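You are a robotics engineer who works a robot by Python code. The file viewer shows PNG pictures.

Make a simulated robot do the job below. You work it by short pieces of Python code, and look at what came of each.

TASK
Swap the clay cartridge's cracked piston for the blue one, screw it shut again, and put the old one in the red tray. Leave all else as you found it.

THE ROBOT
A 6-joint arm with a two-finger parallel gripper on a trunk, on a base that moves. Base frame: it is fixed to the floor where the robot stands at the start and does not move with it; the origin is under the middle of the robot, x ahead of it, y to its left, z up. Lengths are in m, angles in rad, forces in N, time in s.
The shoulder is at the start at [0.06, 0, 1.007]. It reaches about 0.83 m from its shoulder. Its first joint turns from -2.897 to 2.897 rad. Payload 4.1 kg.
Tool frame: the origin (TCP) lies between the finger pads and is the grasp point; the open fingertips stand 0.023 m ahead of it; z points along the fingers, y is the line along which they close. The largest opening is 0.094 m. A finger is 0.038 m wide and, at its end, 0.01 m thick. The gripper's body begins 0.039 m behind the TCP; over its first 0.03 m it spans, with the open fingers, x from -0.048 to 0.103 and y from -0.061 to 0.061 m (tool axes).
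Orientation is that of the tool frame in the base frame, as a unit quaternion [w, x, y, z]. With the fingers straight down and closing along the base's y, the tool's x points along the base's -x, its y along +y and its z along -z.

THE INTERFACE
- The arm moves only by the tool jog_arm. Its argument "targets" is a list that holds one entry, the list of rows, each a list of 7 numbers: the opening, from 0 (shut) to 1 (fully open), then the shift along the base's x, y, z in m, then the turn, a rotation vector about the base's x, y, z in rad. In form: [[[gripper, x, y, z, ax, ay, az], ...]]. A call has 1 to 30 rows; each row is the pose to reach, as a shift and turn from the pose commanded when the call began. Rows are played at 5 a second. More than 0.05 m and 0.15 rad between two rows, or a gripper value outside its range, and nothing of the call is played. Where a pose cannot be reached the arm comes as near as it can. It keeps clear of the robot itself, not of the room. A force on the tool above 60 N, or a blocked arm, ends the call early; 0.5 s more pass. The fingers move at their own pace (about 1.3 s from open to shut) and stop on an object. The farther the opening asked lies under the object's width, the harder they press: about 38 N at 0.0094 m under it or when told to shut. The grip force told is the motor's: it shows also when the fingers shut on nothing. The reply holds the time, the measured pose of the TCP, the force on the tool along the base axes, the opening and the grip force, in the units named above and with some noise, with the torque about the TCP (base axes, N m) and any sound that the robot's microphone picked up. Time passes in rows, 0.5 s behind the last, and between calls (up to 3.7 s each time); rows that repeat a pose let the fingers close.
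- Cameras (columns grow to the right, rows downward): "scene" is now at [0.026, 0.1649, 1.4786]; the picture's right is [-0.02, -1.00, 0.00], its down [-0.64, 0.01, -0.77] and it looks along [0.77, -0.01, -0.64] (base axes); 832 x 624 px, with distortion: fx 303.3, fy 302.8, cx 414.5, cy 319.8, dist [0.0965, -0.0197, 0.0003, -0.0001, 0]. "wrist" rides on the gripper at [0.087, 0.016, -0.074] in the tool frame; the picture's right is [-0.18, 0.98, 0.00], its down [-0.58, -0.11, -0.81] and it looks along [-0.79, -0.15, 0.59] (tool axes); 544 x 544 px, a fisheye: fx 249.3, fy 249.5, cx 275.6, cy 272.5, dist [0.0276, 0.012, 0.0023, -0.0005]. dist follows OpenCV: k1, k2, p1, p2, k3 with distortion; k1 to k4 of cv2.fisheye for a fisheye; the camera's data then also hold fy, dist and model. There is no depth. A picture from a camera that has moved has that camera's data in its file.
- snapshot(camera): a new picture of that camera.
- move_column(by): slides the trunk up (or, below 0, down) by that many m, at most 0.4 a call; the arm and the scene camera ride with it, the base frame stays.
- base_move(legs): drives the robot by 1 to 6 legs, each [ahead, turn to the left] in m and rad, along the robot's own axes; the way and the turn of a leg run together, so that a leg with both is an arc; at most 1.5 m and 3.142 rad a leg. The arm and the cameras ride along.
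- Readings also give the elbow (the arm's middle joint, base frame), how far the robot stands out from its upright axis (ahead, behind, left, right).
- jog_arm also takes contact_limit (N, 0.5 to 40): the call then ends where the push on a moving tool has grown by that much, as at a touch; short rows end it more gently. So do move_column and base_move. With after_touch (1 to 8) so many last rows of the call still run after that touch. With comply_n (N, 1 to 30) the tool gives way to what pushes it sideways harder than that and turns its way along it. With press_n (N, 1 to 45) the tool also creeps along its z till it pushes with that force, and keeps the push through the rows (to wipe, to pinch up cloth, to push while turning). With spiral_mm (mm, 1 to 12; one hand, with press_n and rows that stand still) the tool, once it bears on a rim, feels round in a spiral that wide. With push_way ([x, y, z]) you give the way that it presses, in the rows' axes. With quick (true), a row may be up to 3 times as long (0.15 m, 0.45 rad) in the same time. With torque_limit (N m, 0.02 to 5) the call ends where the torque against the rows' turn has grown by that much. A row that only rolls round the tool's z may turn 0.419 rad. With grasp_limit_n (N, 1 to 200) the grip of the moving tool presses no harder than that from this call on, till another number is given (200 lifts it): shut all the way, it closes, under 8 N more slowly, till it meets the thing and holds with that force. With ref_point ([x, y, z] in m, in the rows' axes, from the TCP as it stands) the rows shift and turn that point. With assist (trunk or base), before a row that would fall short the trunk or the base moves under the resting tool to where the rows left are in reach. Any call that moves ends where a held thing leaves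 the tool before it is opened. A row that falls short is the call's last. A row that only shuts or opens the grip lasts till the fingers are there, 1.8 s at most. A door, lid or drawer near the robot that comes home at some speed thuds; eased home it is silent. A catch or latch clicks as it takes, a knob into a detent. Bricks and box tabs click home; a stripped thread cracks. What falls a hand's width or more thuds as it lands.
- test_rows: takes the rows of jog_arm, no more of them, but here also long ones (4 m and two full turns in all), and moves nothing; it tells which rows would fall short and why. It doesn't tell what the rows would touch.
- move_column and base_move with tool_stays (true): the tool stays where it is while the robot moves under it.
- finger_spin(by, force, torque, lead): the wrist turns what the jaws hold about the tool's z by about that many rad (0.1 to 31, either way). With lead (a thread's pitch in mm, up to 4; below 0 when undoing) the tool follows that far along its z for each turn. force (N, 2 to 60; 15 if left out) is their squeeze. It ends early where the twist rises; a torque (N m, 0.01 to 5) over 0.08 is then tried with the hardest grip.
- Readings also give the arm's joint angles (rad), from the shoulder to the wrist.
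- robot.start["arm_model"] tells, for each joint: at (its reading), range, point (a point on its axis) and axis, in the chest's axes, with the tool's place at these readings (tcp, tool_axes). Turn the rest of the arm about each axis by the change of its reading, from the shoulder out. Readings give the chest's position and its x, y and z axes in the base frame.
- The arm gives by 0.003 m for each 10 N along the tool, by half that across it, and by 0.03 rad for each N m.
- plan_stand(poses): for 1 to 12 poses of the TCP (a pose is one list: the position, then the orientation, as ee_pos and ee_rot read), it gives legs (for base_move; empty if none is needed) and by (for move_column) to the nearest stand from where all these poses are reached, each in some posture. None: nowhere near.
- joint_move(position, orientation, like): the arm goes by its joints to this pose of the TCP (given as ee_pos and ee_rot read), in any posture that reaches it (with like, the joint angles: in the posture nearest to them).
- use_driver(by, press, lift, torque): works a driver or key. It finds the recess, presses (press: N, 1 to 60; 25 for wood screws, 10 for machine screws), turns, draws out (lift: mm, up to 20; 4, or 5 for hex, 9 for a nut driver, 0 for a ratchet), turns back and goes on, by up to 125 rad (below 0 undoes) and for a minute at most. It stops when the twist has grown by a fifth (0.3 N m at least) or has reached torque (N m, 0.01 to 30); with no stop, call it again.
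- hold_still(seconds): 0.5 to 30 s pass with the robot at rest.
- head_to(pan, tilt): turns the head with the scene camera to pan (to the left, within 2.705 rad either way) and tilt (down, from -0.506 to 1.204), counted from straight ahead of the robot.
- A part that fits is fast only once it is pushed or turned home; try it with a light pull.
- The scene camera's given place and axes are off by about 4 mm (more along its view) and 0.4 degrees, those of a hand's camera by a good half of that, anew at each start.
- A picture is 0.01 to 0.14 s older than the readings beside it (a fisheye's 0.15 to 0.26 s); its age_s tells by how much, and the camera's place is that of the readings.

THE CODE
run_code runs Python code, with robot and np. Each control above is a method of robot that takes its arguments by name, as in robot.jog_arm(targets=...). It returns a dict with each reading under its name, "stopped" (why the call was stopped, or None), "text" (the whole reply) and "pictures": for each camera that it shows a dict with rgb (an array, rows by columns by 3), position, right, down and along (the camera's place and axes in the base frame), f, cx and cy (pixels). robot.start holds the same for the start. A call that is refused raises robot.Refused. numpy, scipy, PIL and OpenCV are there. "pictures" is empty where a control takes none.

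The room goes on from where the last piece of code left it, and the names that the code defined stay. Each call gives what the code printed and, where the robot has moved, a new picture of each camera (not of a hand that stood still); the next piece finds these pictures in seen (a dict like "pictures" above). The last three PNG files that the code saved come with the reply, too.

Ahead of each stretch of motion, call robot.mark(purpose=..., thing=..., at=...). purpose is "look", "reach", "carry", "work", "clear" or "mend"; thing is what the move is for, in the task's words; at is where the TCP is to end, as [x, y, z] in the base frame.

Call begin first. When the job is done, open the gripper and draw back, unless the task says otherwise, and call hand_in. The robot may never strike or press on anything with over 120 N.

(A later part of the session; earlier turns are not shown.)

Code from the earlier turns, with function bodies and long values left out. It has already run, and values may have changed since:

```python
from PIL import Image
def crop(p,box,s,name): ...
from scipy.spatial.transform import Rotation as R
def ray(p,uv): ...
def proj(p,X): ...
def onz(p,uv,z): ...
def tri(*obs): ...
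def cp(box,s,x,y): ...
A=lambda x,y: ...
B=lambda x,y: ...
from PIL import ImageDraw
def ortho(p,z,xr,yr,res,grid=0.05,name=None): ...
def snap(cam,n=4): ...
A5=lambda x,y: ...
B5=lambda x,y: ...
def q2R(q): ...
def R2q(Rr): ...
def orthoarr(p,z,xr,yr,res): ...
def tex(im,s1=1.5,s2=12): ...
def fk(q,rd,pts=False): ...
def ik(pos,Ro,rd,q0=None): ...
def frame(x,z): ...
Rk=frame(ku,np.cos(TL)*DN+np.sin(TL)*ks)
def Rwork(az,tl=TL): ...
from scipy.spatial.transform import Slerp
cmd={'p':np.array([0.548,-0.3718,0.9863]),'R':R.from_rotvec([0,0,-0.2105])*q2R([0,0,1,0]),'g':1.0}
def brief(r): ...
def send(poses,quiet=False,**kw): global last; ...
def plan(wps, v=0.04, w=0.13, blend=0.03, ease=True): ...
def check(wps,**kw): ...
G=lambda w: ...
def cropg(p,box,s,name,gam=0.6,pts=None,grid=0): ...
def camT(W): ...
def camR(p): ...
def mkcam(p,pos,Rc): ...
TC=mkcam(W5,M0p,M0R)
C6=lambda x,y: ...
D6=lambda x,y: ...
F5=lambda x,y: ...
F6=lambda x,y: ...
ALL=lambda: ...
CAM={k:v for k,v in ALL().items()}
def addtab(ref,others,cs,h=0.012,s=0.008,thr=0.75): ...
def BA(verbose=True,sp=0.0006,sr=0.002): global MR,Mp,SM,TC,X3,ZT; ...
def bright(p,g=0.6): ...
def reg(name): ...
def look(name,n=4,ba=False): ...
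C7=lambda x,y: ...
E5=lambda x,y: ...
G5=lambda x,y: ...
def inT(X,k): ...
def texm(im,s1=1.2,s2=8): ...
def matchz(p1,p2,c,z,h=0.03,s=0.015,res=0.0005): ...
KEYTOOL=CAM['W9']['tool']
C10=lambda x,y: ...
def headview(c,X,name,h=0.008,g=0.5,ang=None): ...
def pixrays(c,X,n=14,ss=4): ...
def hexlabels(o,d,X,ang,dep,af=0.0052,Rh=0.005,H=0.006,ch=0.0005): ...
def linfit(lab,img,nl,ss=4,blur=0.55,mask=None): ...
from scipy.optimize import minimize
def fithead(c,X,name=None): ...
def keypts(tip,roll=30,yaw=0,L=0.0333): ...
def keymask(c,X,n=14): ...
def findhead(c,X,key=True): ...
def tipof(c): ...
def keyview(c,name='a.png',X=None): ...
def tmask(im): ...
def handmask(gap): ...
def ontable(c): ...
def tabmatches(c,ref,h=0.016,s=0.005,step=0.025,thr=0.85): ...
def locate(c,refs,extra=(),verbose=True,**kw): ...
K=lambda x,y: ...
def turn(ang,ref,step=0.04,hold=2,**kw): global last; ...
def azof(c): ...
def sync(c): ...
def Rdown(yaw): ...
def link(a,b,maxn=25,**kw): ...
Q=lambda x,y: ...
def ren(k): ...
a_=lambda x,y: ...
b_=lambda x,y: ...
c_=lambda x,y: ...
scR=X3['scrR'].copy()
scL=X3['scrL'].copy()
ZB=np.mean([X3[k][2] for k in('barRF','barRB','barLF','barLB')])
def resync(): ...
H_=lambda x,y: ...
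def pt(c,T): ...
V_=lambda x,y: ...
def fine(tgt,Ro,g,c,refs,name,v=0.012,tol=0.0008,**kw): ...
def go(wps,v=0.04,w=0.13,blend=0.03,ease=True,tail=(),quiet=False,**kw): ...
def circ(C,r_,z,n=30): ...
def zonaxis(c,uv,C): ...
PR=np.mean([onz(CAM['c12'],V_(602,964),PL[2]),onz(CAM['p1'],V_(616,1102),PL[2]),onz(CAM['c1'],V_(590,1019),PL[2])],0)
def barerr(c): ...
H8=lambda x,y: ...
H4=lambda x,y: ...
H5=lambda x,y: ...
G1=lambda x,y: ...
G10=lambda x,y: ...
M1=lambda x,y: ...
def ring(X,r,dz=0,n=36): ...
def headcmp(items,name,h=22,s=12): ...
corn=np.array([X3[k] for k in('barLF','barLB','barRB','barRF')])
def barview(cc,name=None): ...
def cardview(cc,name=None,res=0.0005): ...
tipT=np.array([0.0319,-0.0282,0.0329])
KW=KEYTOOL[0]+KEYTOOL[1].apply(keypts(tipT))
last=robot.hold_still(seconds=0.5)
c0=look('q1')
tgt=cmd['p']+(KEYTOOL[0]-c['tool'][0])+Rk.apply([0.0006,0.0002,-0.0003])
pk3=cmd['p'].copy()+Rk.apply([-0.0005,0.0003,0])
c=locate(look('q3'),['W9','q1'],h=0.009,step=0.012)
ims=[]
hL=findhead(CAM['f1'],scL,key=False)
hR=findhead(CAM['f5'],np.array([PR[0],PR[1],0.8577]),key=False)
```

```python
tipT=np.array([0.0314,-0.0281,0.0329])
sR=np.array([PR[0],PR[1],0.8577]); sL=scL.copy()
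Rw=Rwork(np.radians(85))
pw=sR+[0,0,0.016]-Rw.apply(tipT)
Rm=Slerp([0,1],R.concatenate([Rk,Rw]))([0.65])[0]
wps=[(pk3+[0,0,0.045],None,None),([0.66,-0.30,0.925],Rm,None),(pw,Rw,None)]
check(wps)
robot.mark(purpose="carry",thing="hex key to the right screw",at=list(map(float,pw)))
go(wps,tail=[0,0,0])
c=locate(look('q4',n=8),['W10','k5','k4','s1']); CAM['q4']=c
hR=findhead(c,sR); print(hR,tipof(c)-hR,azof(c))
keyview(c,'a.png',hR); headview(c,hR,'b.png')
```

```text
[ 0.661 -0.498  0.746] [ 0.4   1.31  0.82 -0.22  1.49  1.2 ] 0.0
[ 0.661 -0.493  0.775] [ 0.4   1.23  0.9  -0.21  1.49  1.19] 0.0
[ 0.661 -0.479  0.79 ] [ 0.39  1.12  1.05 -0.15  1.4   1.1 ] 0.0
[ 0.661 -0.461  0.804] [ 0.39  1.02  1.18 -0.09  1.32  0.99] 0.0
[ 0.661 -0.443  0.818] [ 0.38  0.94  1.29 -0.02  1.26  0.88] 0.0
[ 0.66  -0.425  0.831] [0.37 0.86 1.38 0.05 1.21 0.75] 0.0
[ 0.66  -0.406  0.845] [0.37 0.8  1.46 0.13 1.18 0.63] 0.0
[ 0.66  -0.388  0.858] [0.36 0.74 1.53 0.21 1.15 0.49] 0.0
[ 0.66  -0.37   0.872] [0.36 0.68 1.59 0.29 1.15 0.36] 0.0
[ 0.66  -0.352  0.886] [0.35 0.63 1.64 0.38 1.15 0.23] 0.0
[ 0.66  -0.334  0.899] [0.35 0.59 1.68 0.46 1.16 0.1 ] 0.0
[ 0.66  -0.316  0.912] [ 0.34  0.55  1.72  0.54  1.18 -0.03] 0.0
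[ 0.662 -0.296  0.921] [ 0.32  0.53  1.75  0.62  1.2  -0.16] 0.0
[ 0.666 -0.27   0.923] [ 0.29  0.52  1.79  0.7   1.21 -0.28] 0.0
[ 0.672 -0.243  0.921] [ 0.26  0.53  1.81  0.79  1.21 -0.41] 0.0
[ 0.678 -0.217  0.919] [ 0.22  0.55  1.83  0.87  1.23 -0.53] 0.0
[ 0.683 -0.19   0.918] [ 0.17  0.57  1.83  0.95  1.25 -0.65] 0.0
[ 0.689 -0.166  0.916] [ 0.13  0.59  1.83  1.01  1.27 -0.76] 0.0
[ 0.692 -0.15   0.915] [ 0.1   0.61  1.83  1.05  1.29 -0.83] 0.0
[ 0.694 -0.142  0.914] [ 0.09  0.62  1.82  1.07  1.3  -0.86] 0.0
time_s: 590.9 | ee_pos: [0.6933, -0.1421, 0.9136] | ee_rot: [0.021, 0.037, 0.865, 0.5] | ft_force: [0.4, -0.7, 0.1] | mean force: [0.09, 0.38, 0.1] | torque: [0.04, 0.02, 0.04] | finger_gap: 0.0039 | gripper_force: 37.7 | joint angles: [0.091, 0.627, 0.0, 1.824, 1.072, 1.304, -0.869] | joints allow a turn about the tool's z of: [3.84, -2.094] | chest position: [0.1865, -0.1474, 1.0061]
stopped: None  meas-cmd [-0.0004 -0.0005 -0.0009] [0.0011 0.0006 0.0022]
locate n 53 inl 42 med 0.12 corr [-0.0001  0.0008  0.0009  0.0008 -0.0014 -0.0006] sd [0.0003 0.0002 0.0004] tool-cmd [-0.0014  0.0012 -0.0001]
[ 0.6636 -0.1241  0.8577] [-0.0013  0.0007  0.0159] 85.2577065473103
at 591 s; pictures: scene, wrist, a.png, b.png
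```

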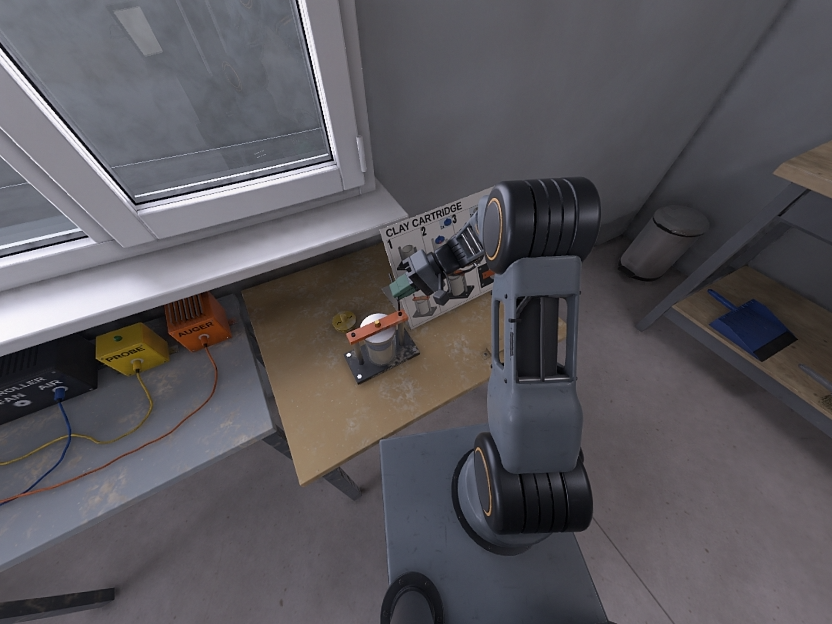

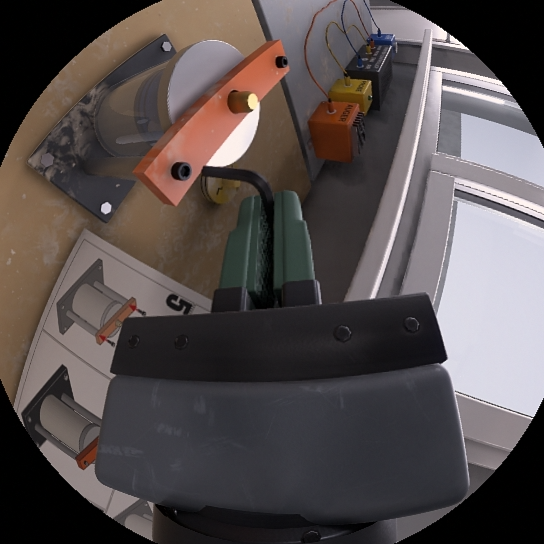

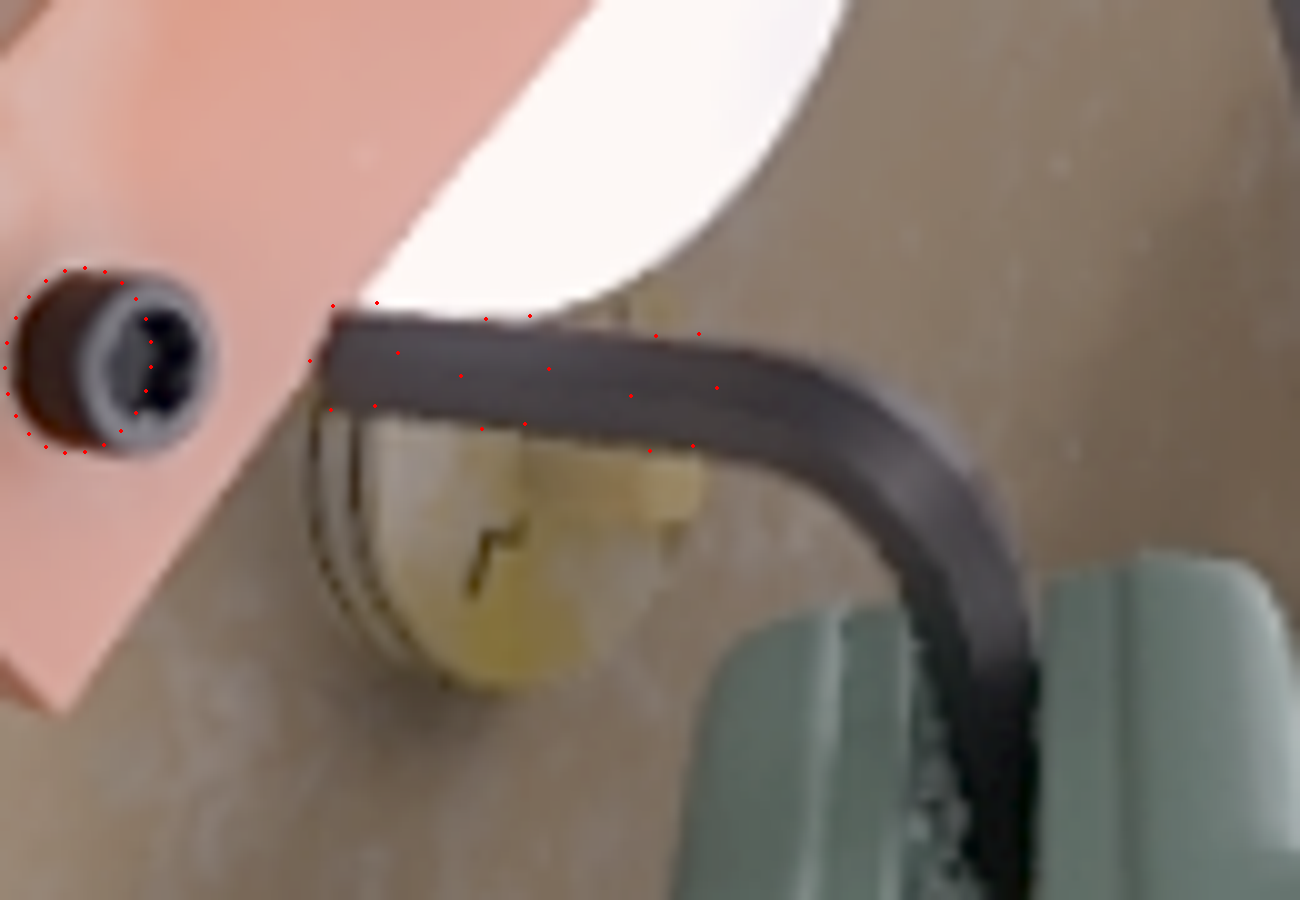

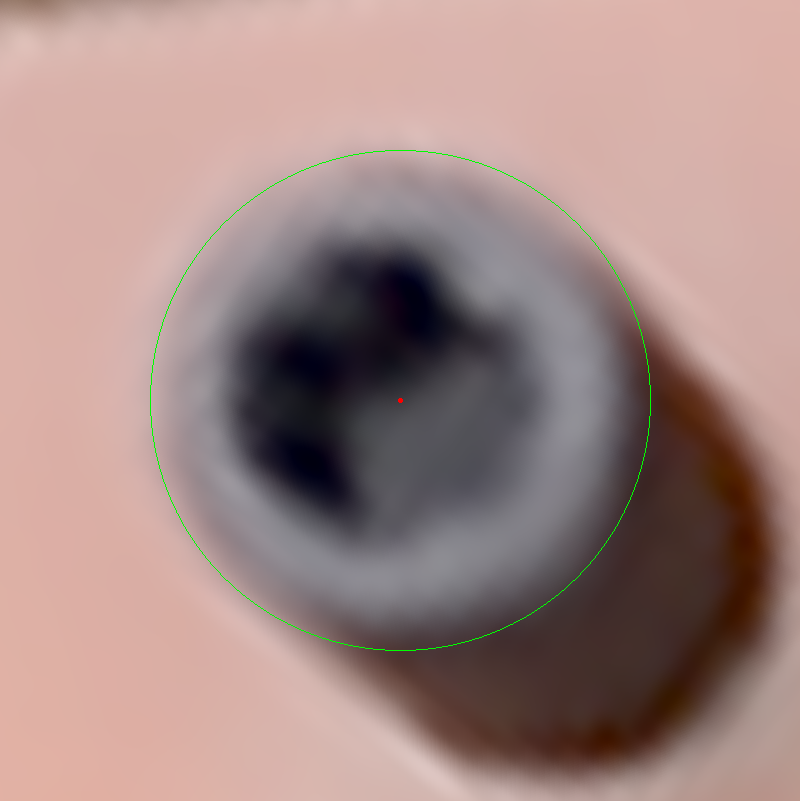

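```python
def angscan(cc,X):
    X=findhead(cc,X); d,img=pixrays(cc,X); o=cc['position']; mask=keymask(cc,X); out=[]
    for ang in range(0,60,5):
        f=lambda x:linfit(np.minimum(hexlabels(o,d,X+[x[0]/1e3,x[1]/1e3,0],ang,x[2]/1e3,af=x[3]/1e3,Rh=0.0047,H=0.0058),5),img,6,mask=mask)[0]
        x0=np.array([0,0,3.3,5.4]); s=minimize(f,x0,method='Nelder-Mead',options=dict(initial_simplex=np.vstack([x0,x0+0.3*np.eye(4)]),xatol=0.03,fatol=1e-4,maxfev=120))
        out.append(s.fun)
    out=np.array(out); return np.round((out-out.min())*1000).astype(int)
print(list(range(0,60,5)))
ims=[]
for k,X in(('q4',sR),('W10',scR),('k5',scR),('k6',scL),('k12',scL)):
    print(k,angscan(CAM[k],X)); ims.append(np.array(headview(CAM[k],findhead(CAM[k],X),None).resize((380,380))))
Image.fromarray(np.hstack(ims)).save('a.png')
```

```text
[0, 5, 10, 15, 20, 25, 30, 35, 40, 45, 50, 55]
q4 [29 20 30 11  5  0 13  7 21 27 42 29]
W10 [42 39 43 42 32  0 16 20 19 18 28 47]
k5 [51 46 15 14 20  0  2 38 34 52 55 41]
k6 [17 37 35 31 22 15  0 20 33 11 48 39]
k12 [18  5 18 13 19  9 17 19  8  8  0  6]
at 591 s; pictures: a.png
```

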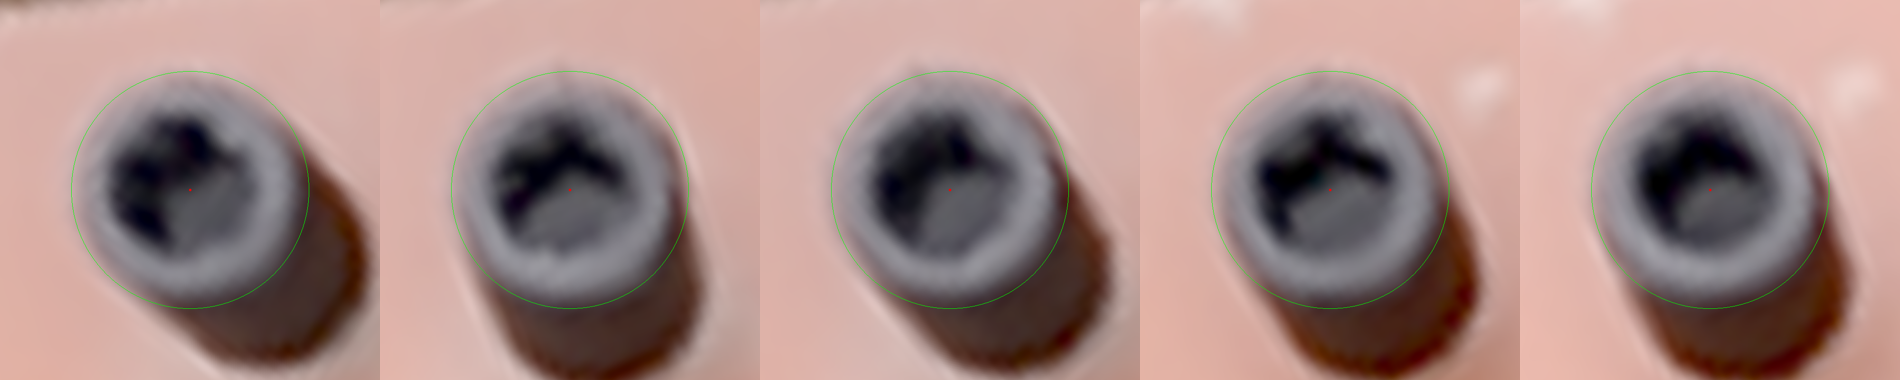

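```python
tipT=np.array([0.0312,-0.0282,0.0327])
robot.mark(purpose="work",thing="right screw, with the hex key",at=list(map(float,hR-[0,0,0.003]-Rw.apply(tipT))))
go([(cmd['p']+(hR+[0,0,0.003]-tipof(c)),None,None)],v=0.008,tail=[0,0],quiet=True)
c=locate(look('q5',n=6),['q4','W10','k5','k4']); CAM['q5']=c
h5=findhead(c,sR); print(h5,tipof(c)-h5,azof(c),last['mean force'])
keyview(c,'a.png',h5)
```

```text
locate n 64 inl 54 med 0.1 corr [ 0.0005  0.0007 -0.0003  0.0002 -0.001  -0.0009] sd [0.0001 0.0001 0.0002] tool-cmd [-0.0007  0.0003  0.001 ]
[ 0.6636 -0.124   0.8577] [ 0.0006 -0.0009  0.0041] 85.2313281051168 [-0.01, -0.22, -0.05]
at 592 s; pictures: scene, wrist, a.png
```

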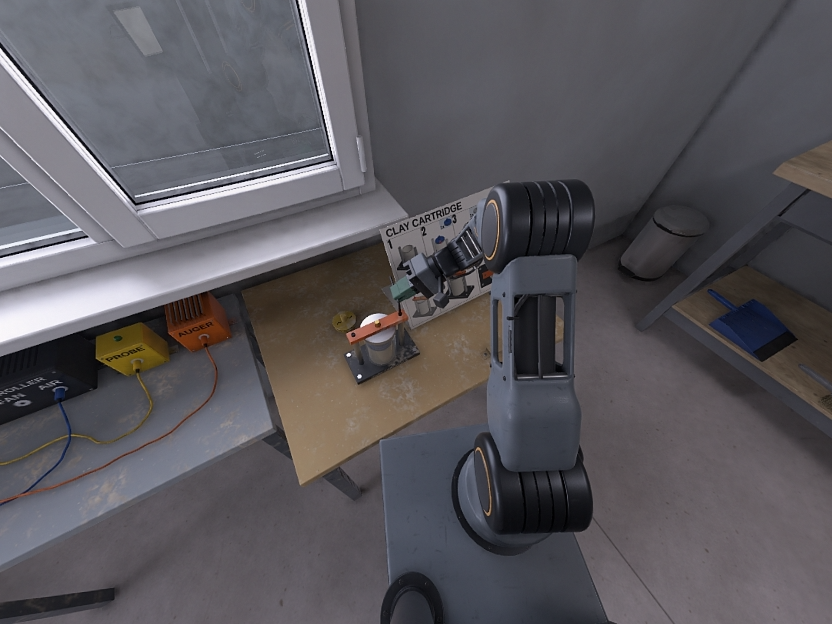

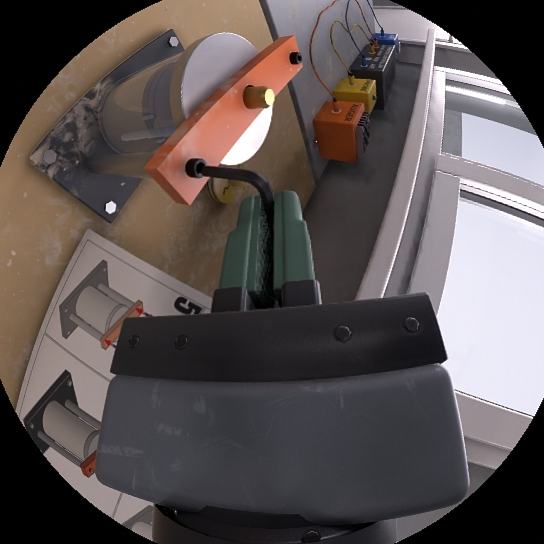

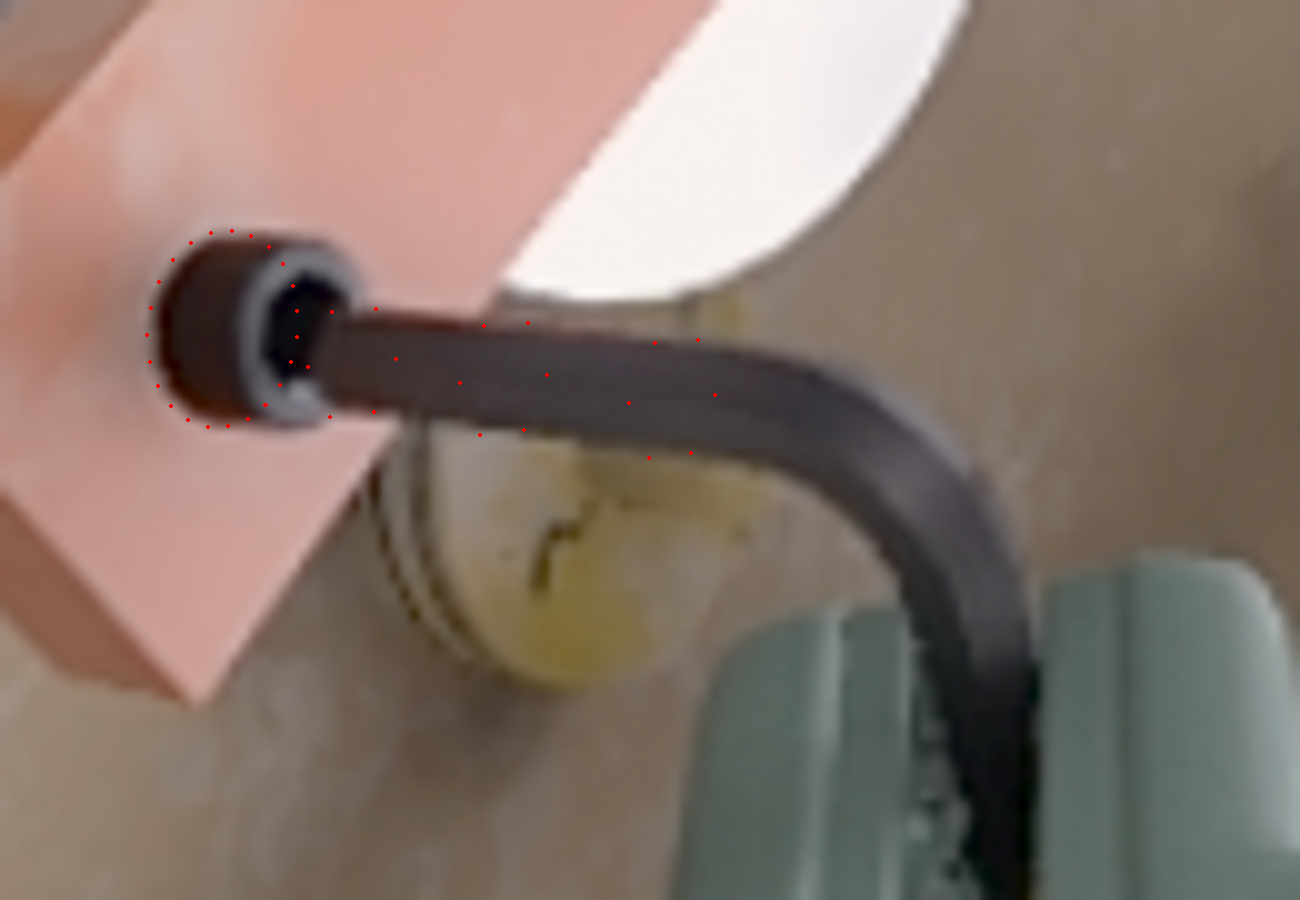

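```python
go([(cmd['p']+(h5+[0,0,0.0008]-tipof(c)),None,None)],v=0.004,quiet=True)
r=send([(cmd['p'],cmd['R'],0.0)]*5,press_n=5,push_way=[0,0,-1])
c=locate(look('q6',n=6),['q4','q5','k5','k4']); CAM['q6']=c
h6=findhead(c,sR); print(h6,tipof(c)-h6,azof(c),proj(c,h6),inT(h6,'q6'))
keyview(c,'a.png',h6)
```

```text
time_s: 594.3 | ee_pos: [0.6933, -0.143, 0.8973] | ee_rot: [0.019, 0.037, 0.864, 0.502] | ft_force: [0.6, -0.5, 2.0] | mean force: [-0.08, 0.08, 2.64] | torque: [0.03, 0.1, -0.04] | finger_gap: 0.0039 | gripper_force: 37.7 | joint angles: [0.093, 0.667, 0.0, 1.817, 1.079, 1.29, -0.899] | joints allow a turn about the tool's z of: [3.84, -2.094] | chest position: [0.1863, -0.1474, 1.0061]
stopped: None  meas-cmd [0. 0. 0.] [0.0057 0.0038 0.0042]
locate n 71 inl 59 med 0.08 corr [-0.0003  0.0003  0.001  -0.001  -0.0002  0.0022] sd [0.0001 0.0001 0.0002] tool-cmd [-0.0003  0.0015  0.0003]
[ 0.6635 -0.1242  0.8577] [-0.0005 -0.0004 -0.0008] 85.30164416874189 [206.928  171.1526] [ 0.0307 -0.0273  0.0327]
at 594 s; pictures: scene, wrist, a.png
```

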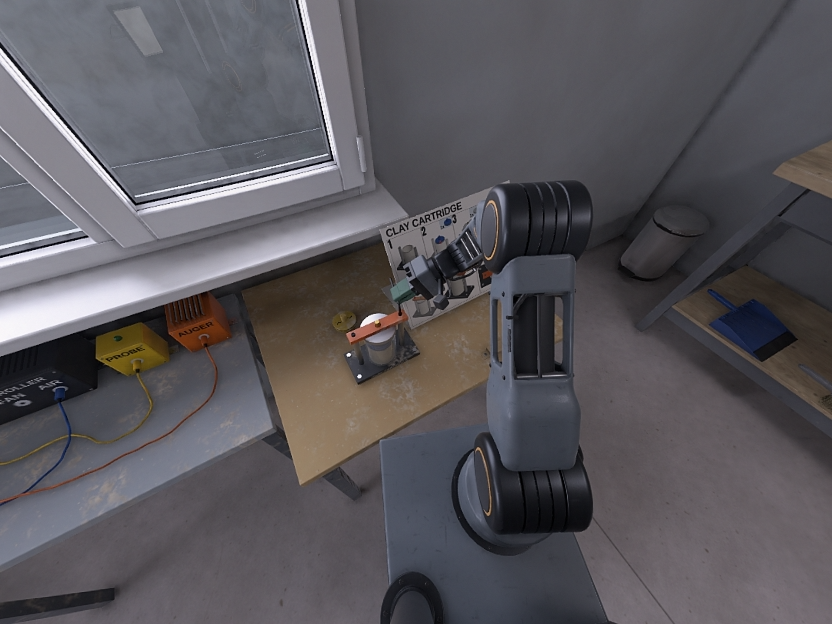

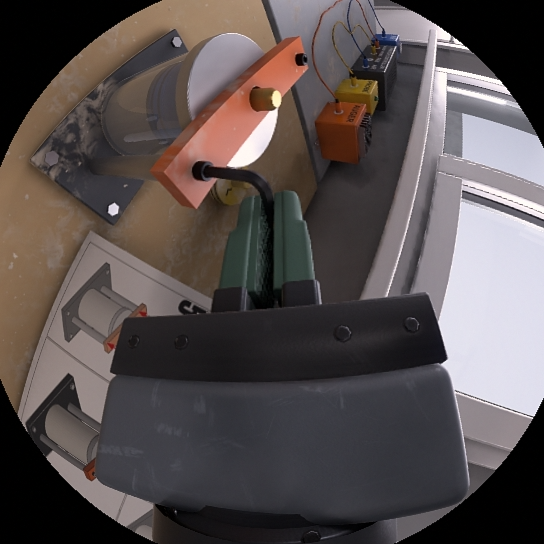

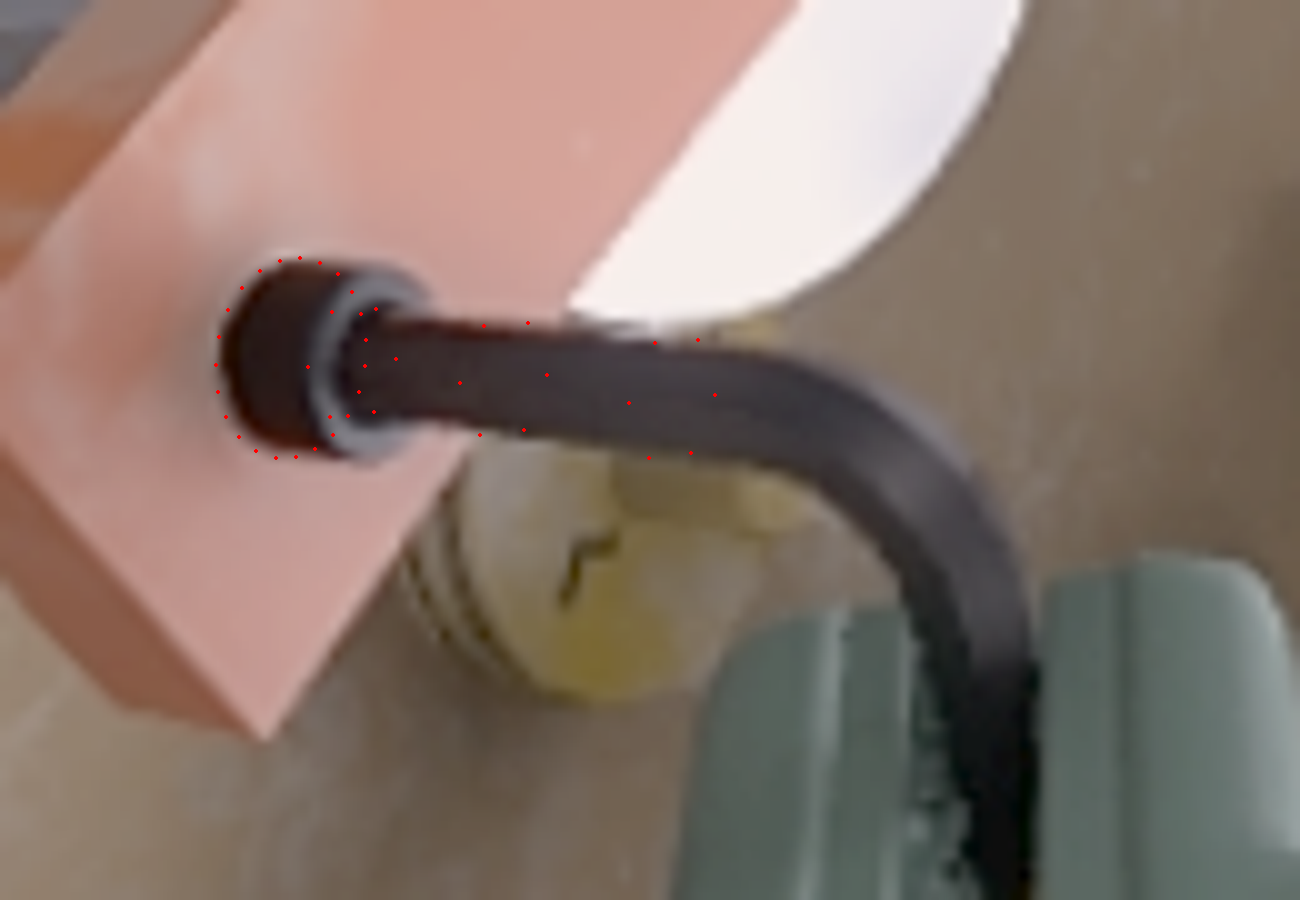

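```python
ims=[]
for k,X in(('k1',scR),('k2',scR),('k3',scR),('k4',scR),('k8',scL),('k9',scL),('k10',scL),('k11',scL),('q5',scR),('q6',scR)):
    cc=CAM[k]; hh=findhead(cc,X); print(k,hh,proj(cc,hh),inT(hh,k),cc['tool'][0][2],cc['rd']['ee_pos'][2],cc['rd'].get('mean force'),cc['rd']['torque'])
    cropg(cc,(185,150,235,190),7,'a.png'); im=Image.open('a.png'); ImageDraw.Draw(im).text((3,3),k,fill=(255,255,0)); ims.append(np.array(im))
Image.fromarray(np.vstack([np.hstack(ims[:5]),np.hstack(ims[5:])])).save('a.png')
print(proj(c,h6+[0,0,0.001])-proj(c,h6),proj(c,h6+[0.001,0,0])-proj(c,h6),proj(c,h6+[0,0.001,0])-proj(c,h6))
```

```text
k1 [ 0.6644 -0.1243  0.857 ] [198.6781 167.6258] [ 0.0326 -0.0315  0.0347] 0.9015388056955278 0.9004 None [-0.01, 0.0, -0.01]
k2 [ 0.6647 -0.1246  0.857 ] [207.9074 170.5386] [ 0.0315 -0.0263  0.0314] 0.8950939875631949 0.8934 [0.24, -0.93, 7.45] [0.28, 0.12, -0.04]
k3 [ 0.6645 -0.1243  0.857 ] [207.9314 170.479 ] [ 0.0315 -0.0262  0.0314] 0.8951404840544545 0.8951 [0.03, 0.73, 6.64] [0.18, 0.09, -0.07]
k4 [ 0.661  -0.1266  0.857 ] [202.2479 169.7114] [ 0.034  -0.0276  0.0287] 0.8951693322553649 0.8941 [-1.01, 0.7, 6.12] [0.11, 0.12, -0.05]
k8 [ 0.645  -0.0021  0.8577] [200.6324 170.1527] [ 0.0324 -0.0298  0.0317] 0.8991705301912213 0.8969 None [0.16, 0.02, -0.01]
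k9 [ 0.6458 -0.0013  0.8577] [199.5509 170.4197] [ 0.0324 -0.0303  0.0317] 0.8994346613463535 0.8967 [-0.19, -0.08, 5.3] [0.18, 0.09, -0.03]
k10 [ 0.6457 -0.0013  0.8577] [205.8032 170.4748] [ 0.0316 -0.0274  0.0318] 0.8971783391424325 0.8953 [1.17, -0.05, 0.44] [0.0, -0.04, 0.0]
k11 [ 0.6458 -0.0013  0.8577] [208.1344 170.2988] [ 0.0316 -0.0261  0.0313] 0.8956750735657284 0.8945 None [0.21, 0.04, -0.08]
q5 [ 0.6639 -0.1236  0.857 ] [199.5819 168.0934] [ 0.0316 -0.0317  0.0362] 0.9026013327006002 0.9015 [-0.01, -0.22, -0.05] [-0.03, 0.02, -0.01]
q6 [ 0.6638 -0.1239  0.857 ] [206.6831 171.1292] [ 0.0305 -0.0277  0.0334] 0.8976390974712158 0.8973 [-0.08, 0.08, 2.64] [0.03, 0.1, -0.04]
[1.4513 0.1427] [0.8162 1.6093] [ 1.2604 -1.2785]
at 594 s; pictures: a.png
```

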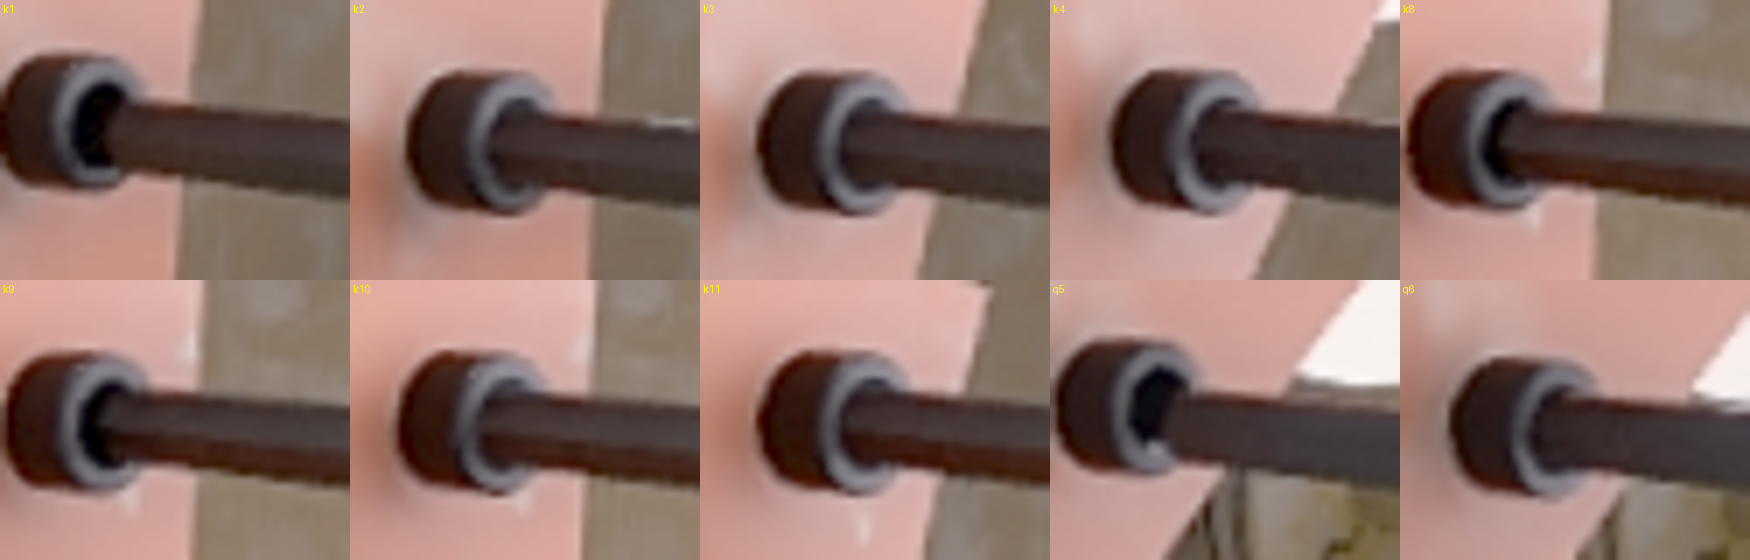

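```python
refT=np.array([0.0311,-0.0262,0.0316])
r=turn(-0.36,cmd['R'].apply(refT),step=0.03,hold=3,press_n=6,push_way=[0,0,-1],torque_limit=0.35)
c=locate(look('q7',n=6),['q4','q5','k5','k4']); CAM['q7']=c
h7=findhead(c,sR); print(h7,tipof(c)-h7,azof(c),proj(c,h7),inT(h7,'q7'))
keyview(c,'a.png',h7)
```

```text
time_s: 597.5 | ee_pos: [0.6867, -0.1529, 0.8972] | ee_rot: [0.11, 0.188, 0.843, 0.491] | ft_force: [0.1, -0.1, 5.1] | mean force: [0.17, -0.08, 4.99] | torque: [0.18, 0.12, 0.07] | finger_gap: 0.0039 | gripper_force: 38.4 | joint angles: [0.127, 0.546, 0.0, 2.058, 1.37, 1.08, -0.956] | joints allow a turn about the tool's z of: [3.84, -1.92] | chest position: [0.1862, -0.1475, 1.0062]
stopped None torque about tip [0.0518 0.0174 0.0727]
locate n 71 inl 50 med 0.13 corr [-0.0007  0.0015 -0.0007 -0.0002 -0.0007 -0.0005] sd [0.0002 0.0001 0.0001] tool-cmd [-0.0016  0.0022 -0.0001]
[ 0.6636 -0.1243  0.8577] [-0.0005  0.     -0.0014] 64.85070130083265 [207.3954 171.5647] [ 0.0307 -0.0269  0.0322]
at 598 s; pictures: scene, wrist, a.png
```

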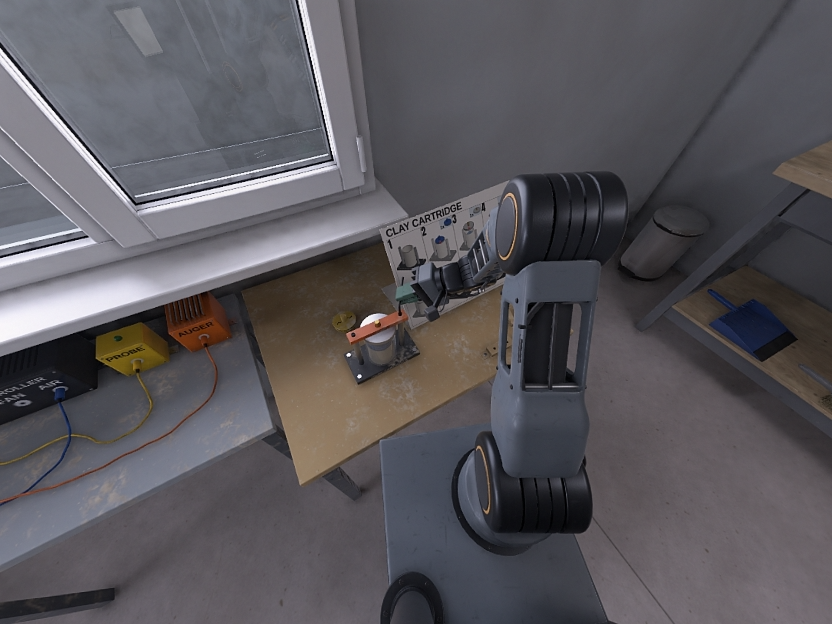

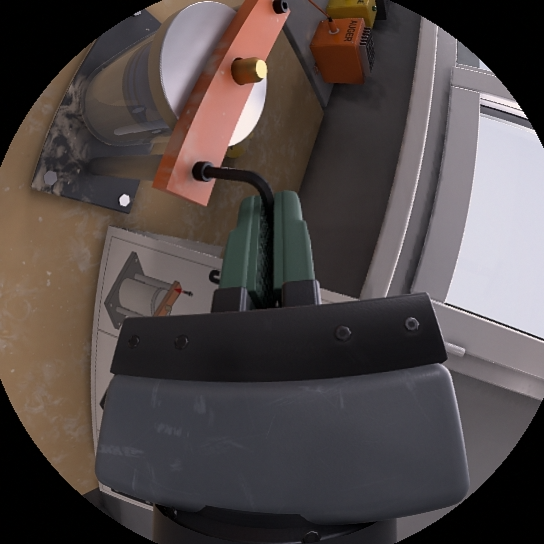

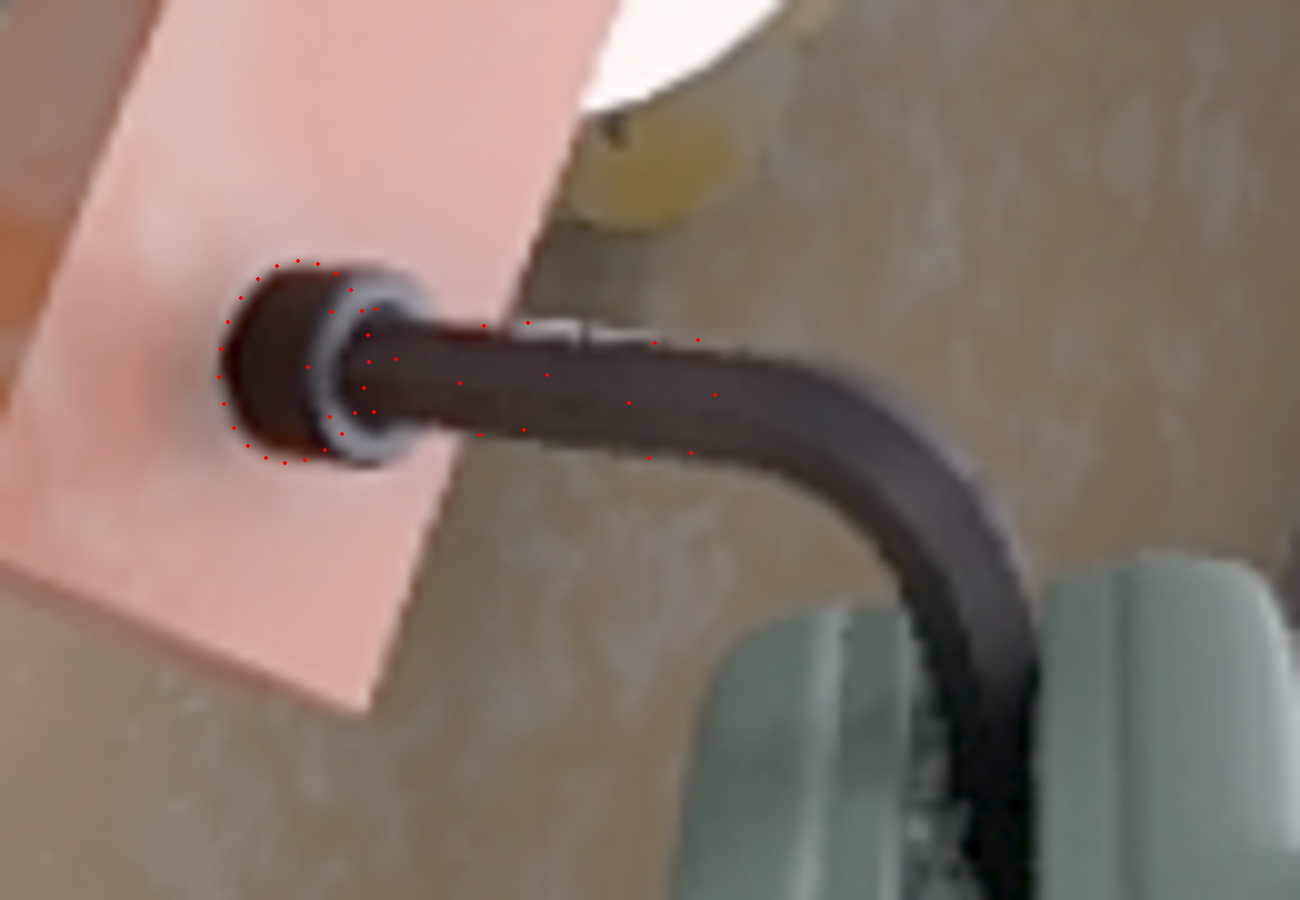

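```python
def endview(k,X,h=0.022,n=450):
    cc=CAM[k]; res=2*h/n
    im=ortho(bright(cc,0.8),ZB,(X[0]-h,X[0]+h),(X[1]-h,X[1]+h),res,grid=0).resize((n,n)); d=ImageDraw.Draw(im)
    f=lambda p:((X[1]+h-p[1])/res,(X[0]+h-p[0])/res)
    d.polygon([f(p) for p in corn],outline=(0,255,0))
    for z in(ZB,0.8577):
        for p in onz(cc,proj(cc,ring([X[0],X[1],z],0.005)),ZB): u,v=f(p); d.ellipse([u-1,v-1,u+1,v+1],fill=(0,255,255))
    d.text((3,3),k,fill=(0,0,0)); return np.array(im)
Image.fromarray(np.vstack([np.hstack([endview(k,PR) for k in ks]) for ks in(('k3','k4','q7','q6'),('W10','k5','q4','q5'))])).save('a.png')
```

```text
at 598 s; pictures: a.png
```

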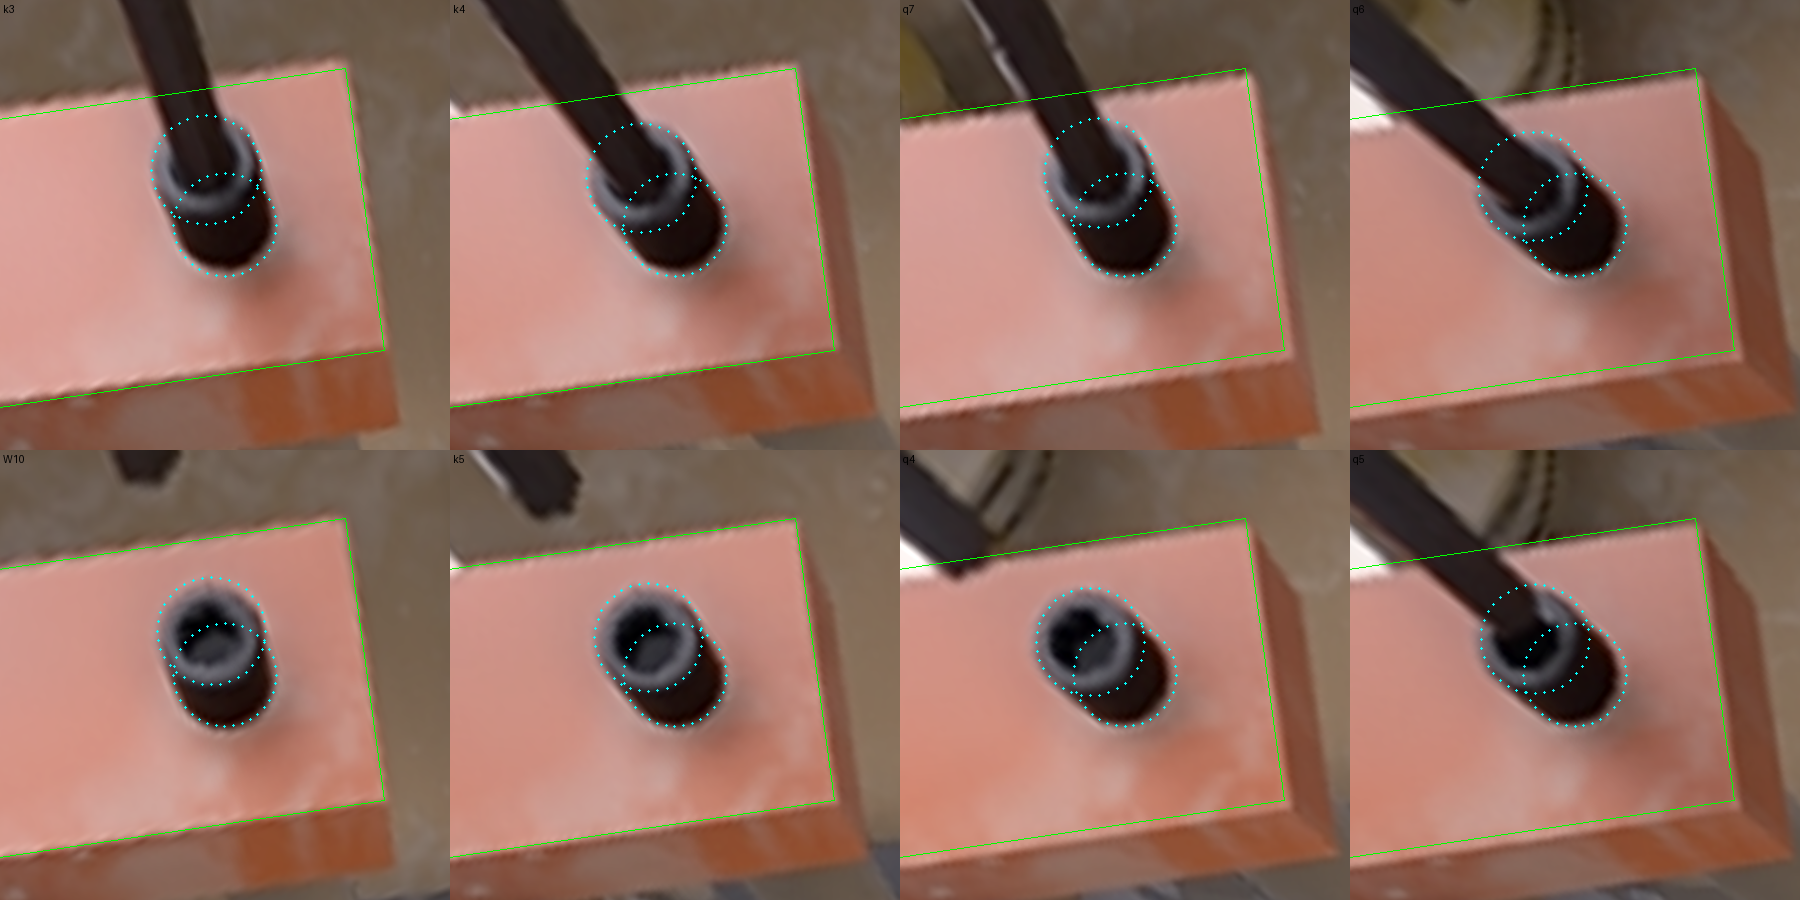

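```python
for k in('k3','k4','k5','W10','q4','q5'):
    cc=locate(CAM['q7'],[k],step=0.015); print(k,cc['tool'][0],'ref',CAM[k]['tool'][0], 'head',cc['tool'][0]+cc['tool'][1].apply(refT))
for k in('k2','k3','k4'):
    cc=locate(CAM[k],['q7'],step=0.015); print(k,cc['tool'][0],'head',cc['tool'][0]+cc['tool'][1].apply(refT+[0.0005,0,0]))
print(CAM['W9']['rd']['ee_pos'],CAM['q3']['rd']['ee_pos'])
ims=[]
for k in('W10','k3','q4','q7'):
    cropg(CAM[k],(185,150,295,225),7,'a.png',pts=proj(TC,keypts(tipT))); im=Image.open('a.png'); ImageDraw.Draw(im).text((3,3),k,fill=(255,255,0)); ims.append(np.array(im))
Image.fromarray(np.vstack([np.hstack(ims[:2]),np.hstack(ims[2:])])).save('a.png')
```

```text
locate n 104 inl 104 med 0.05 corr [ 0.0003 -0.0002  0.0005  0.0015 -0.0005  0.0001] sd [0.0001 0.0001 0.0001] tool-cmd [-0.0013  0.002   0.0004]
k3 [ 0.6854 -0.1509  0.8976] ref [ 0.6825 -0.1541  0.8951] head [ 0.6636 -0.1245  0.8591]
locate n 62 inl 60 med 0.05 corr [ 0.0003 -0.0002  0.0004  0.0016 -0.0005  0.0001] sd [0.0002 0.0001 0.0001] tool-cmd [-0.0013  0.002   0.0003]
k4 [ 0.6854 -0.1509  0.8975] ref [ 0.6904 -0.1473  0.8952] head [ 0.6636 -0.1245  0.8591]
locate n 68 inl 68 med 0.05 corr [ 0.0001 -0.      0.0001  0.0003  0.001  -0.    ] sd [0.0002 0.0001 0.0001] tool-cmd [-0.0015  0.0022  0.    ]
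k5 [ 0.6852 -0.1507  0.8972] ref [ 0.6899 -0.1472  0.9176] head [ 0.6633 -0.1243  0.8588]
locate n 124 inl 123 med 0.06 corr [-0.0001  0.0001 -0.0002 -0.0003 -0.0007 -0.0003] sd [0.0001 0.0001 0.0001] tool-cmd [-0.0017  0.0023 -0.0003]
W10 [ 0.685  -0.1506  0.8969] ref [ 0.6807 -0.154   0.9183] head [ 0.6631 -0.1243  0.8584]
locate n 30 inl 30 med 0.09 corr [ 0.      0.0002  0.0002 -0.0007  0.0006 -0.0002] sd [0.0003 0.0002 0.0004] tool-cmd [-0.0016  0.0024  0.0001]
q4 [ 0.6851 -0.1505  0.8973] ref [ 0.6923 -0.1404  0.9144] head [ 0.6632 -0.1242  0.8588]
locate n 22 inl 22 med 0.05 corr [ 0.      0.0002  0.0003 -0.0006  0.001  -0.0006] sd [0.0003 0.0002 0.0004] tool-cmd [-0.0016  0.0024  0.0002]
q5 [ 0.6851 -0.1505  0.8974] ref [ 0.6941 -0.1418  0.9026] head [ 0.6633 -0.1242  0.8589]
locate n 75 inl 74 med 0.07 corr [-0.0006  0.     -0.0003 -0.0014 -0.0009 -0.0016] sd [0.0002 0.0002 0.0002] tool-cmd [-0.0016  0.0016  0.0014]
k2 [ 0.6746 -0.1579  0.8948] head [ 0.6642 -0.1244  0.8567]
locate n 103 inl 103 med 0.06 corr [-0.0005 -0.0001 -0.0003 -0.0008 -0.0006 -0.0013] sd [0.0001 0.0001 0.0001] tool-cmd [-0.0011  0.0007 -0.0003]
k3 [ 0.682  -0.1542  0.8948] head [ 0.6641 -0.1242  0.8566]
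locate n 62 inl 60 med 0.05 corr [-0.0005 -0.0001 -0.0003 -0.0007 -0.0005 -0.0012] sd [0.0002 0.0001 0.0001] tool-cmd [-0.0011  0.0009  0.0008]
k4 [ 0.6899 -0.1474  0.8949] head [ 0.6638 -0.1244  0.8565]
[0.6589, -0.5011, 0.7317] [0.6601, -0.5007, 0.7317]
at 598 s; pictures: a.png
```

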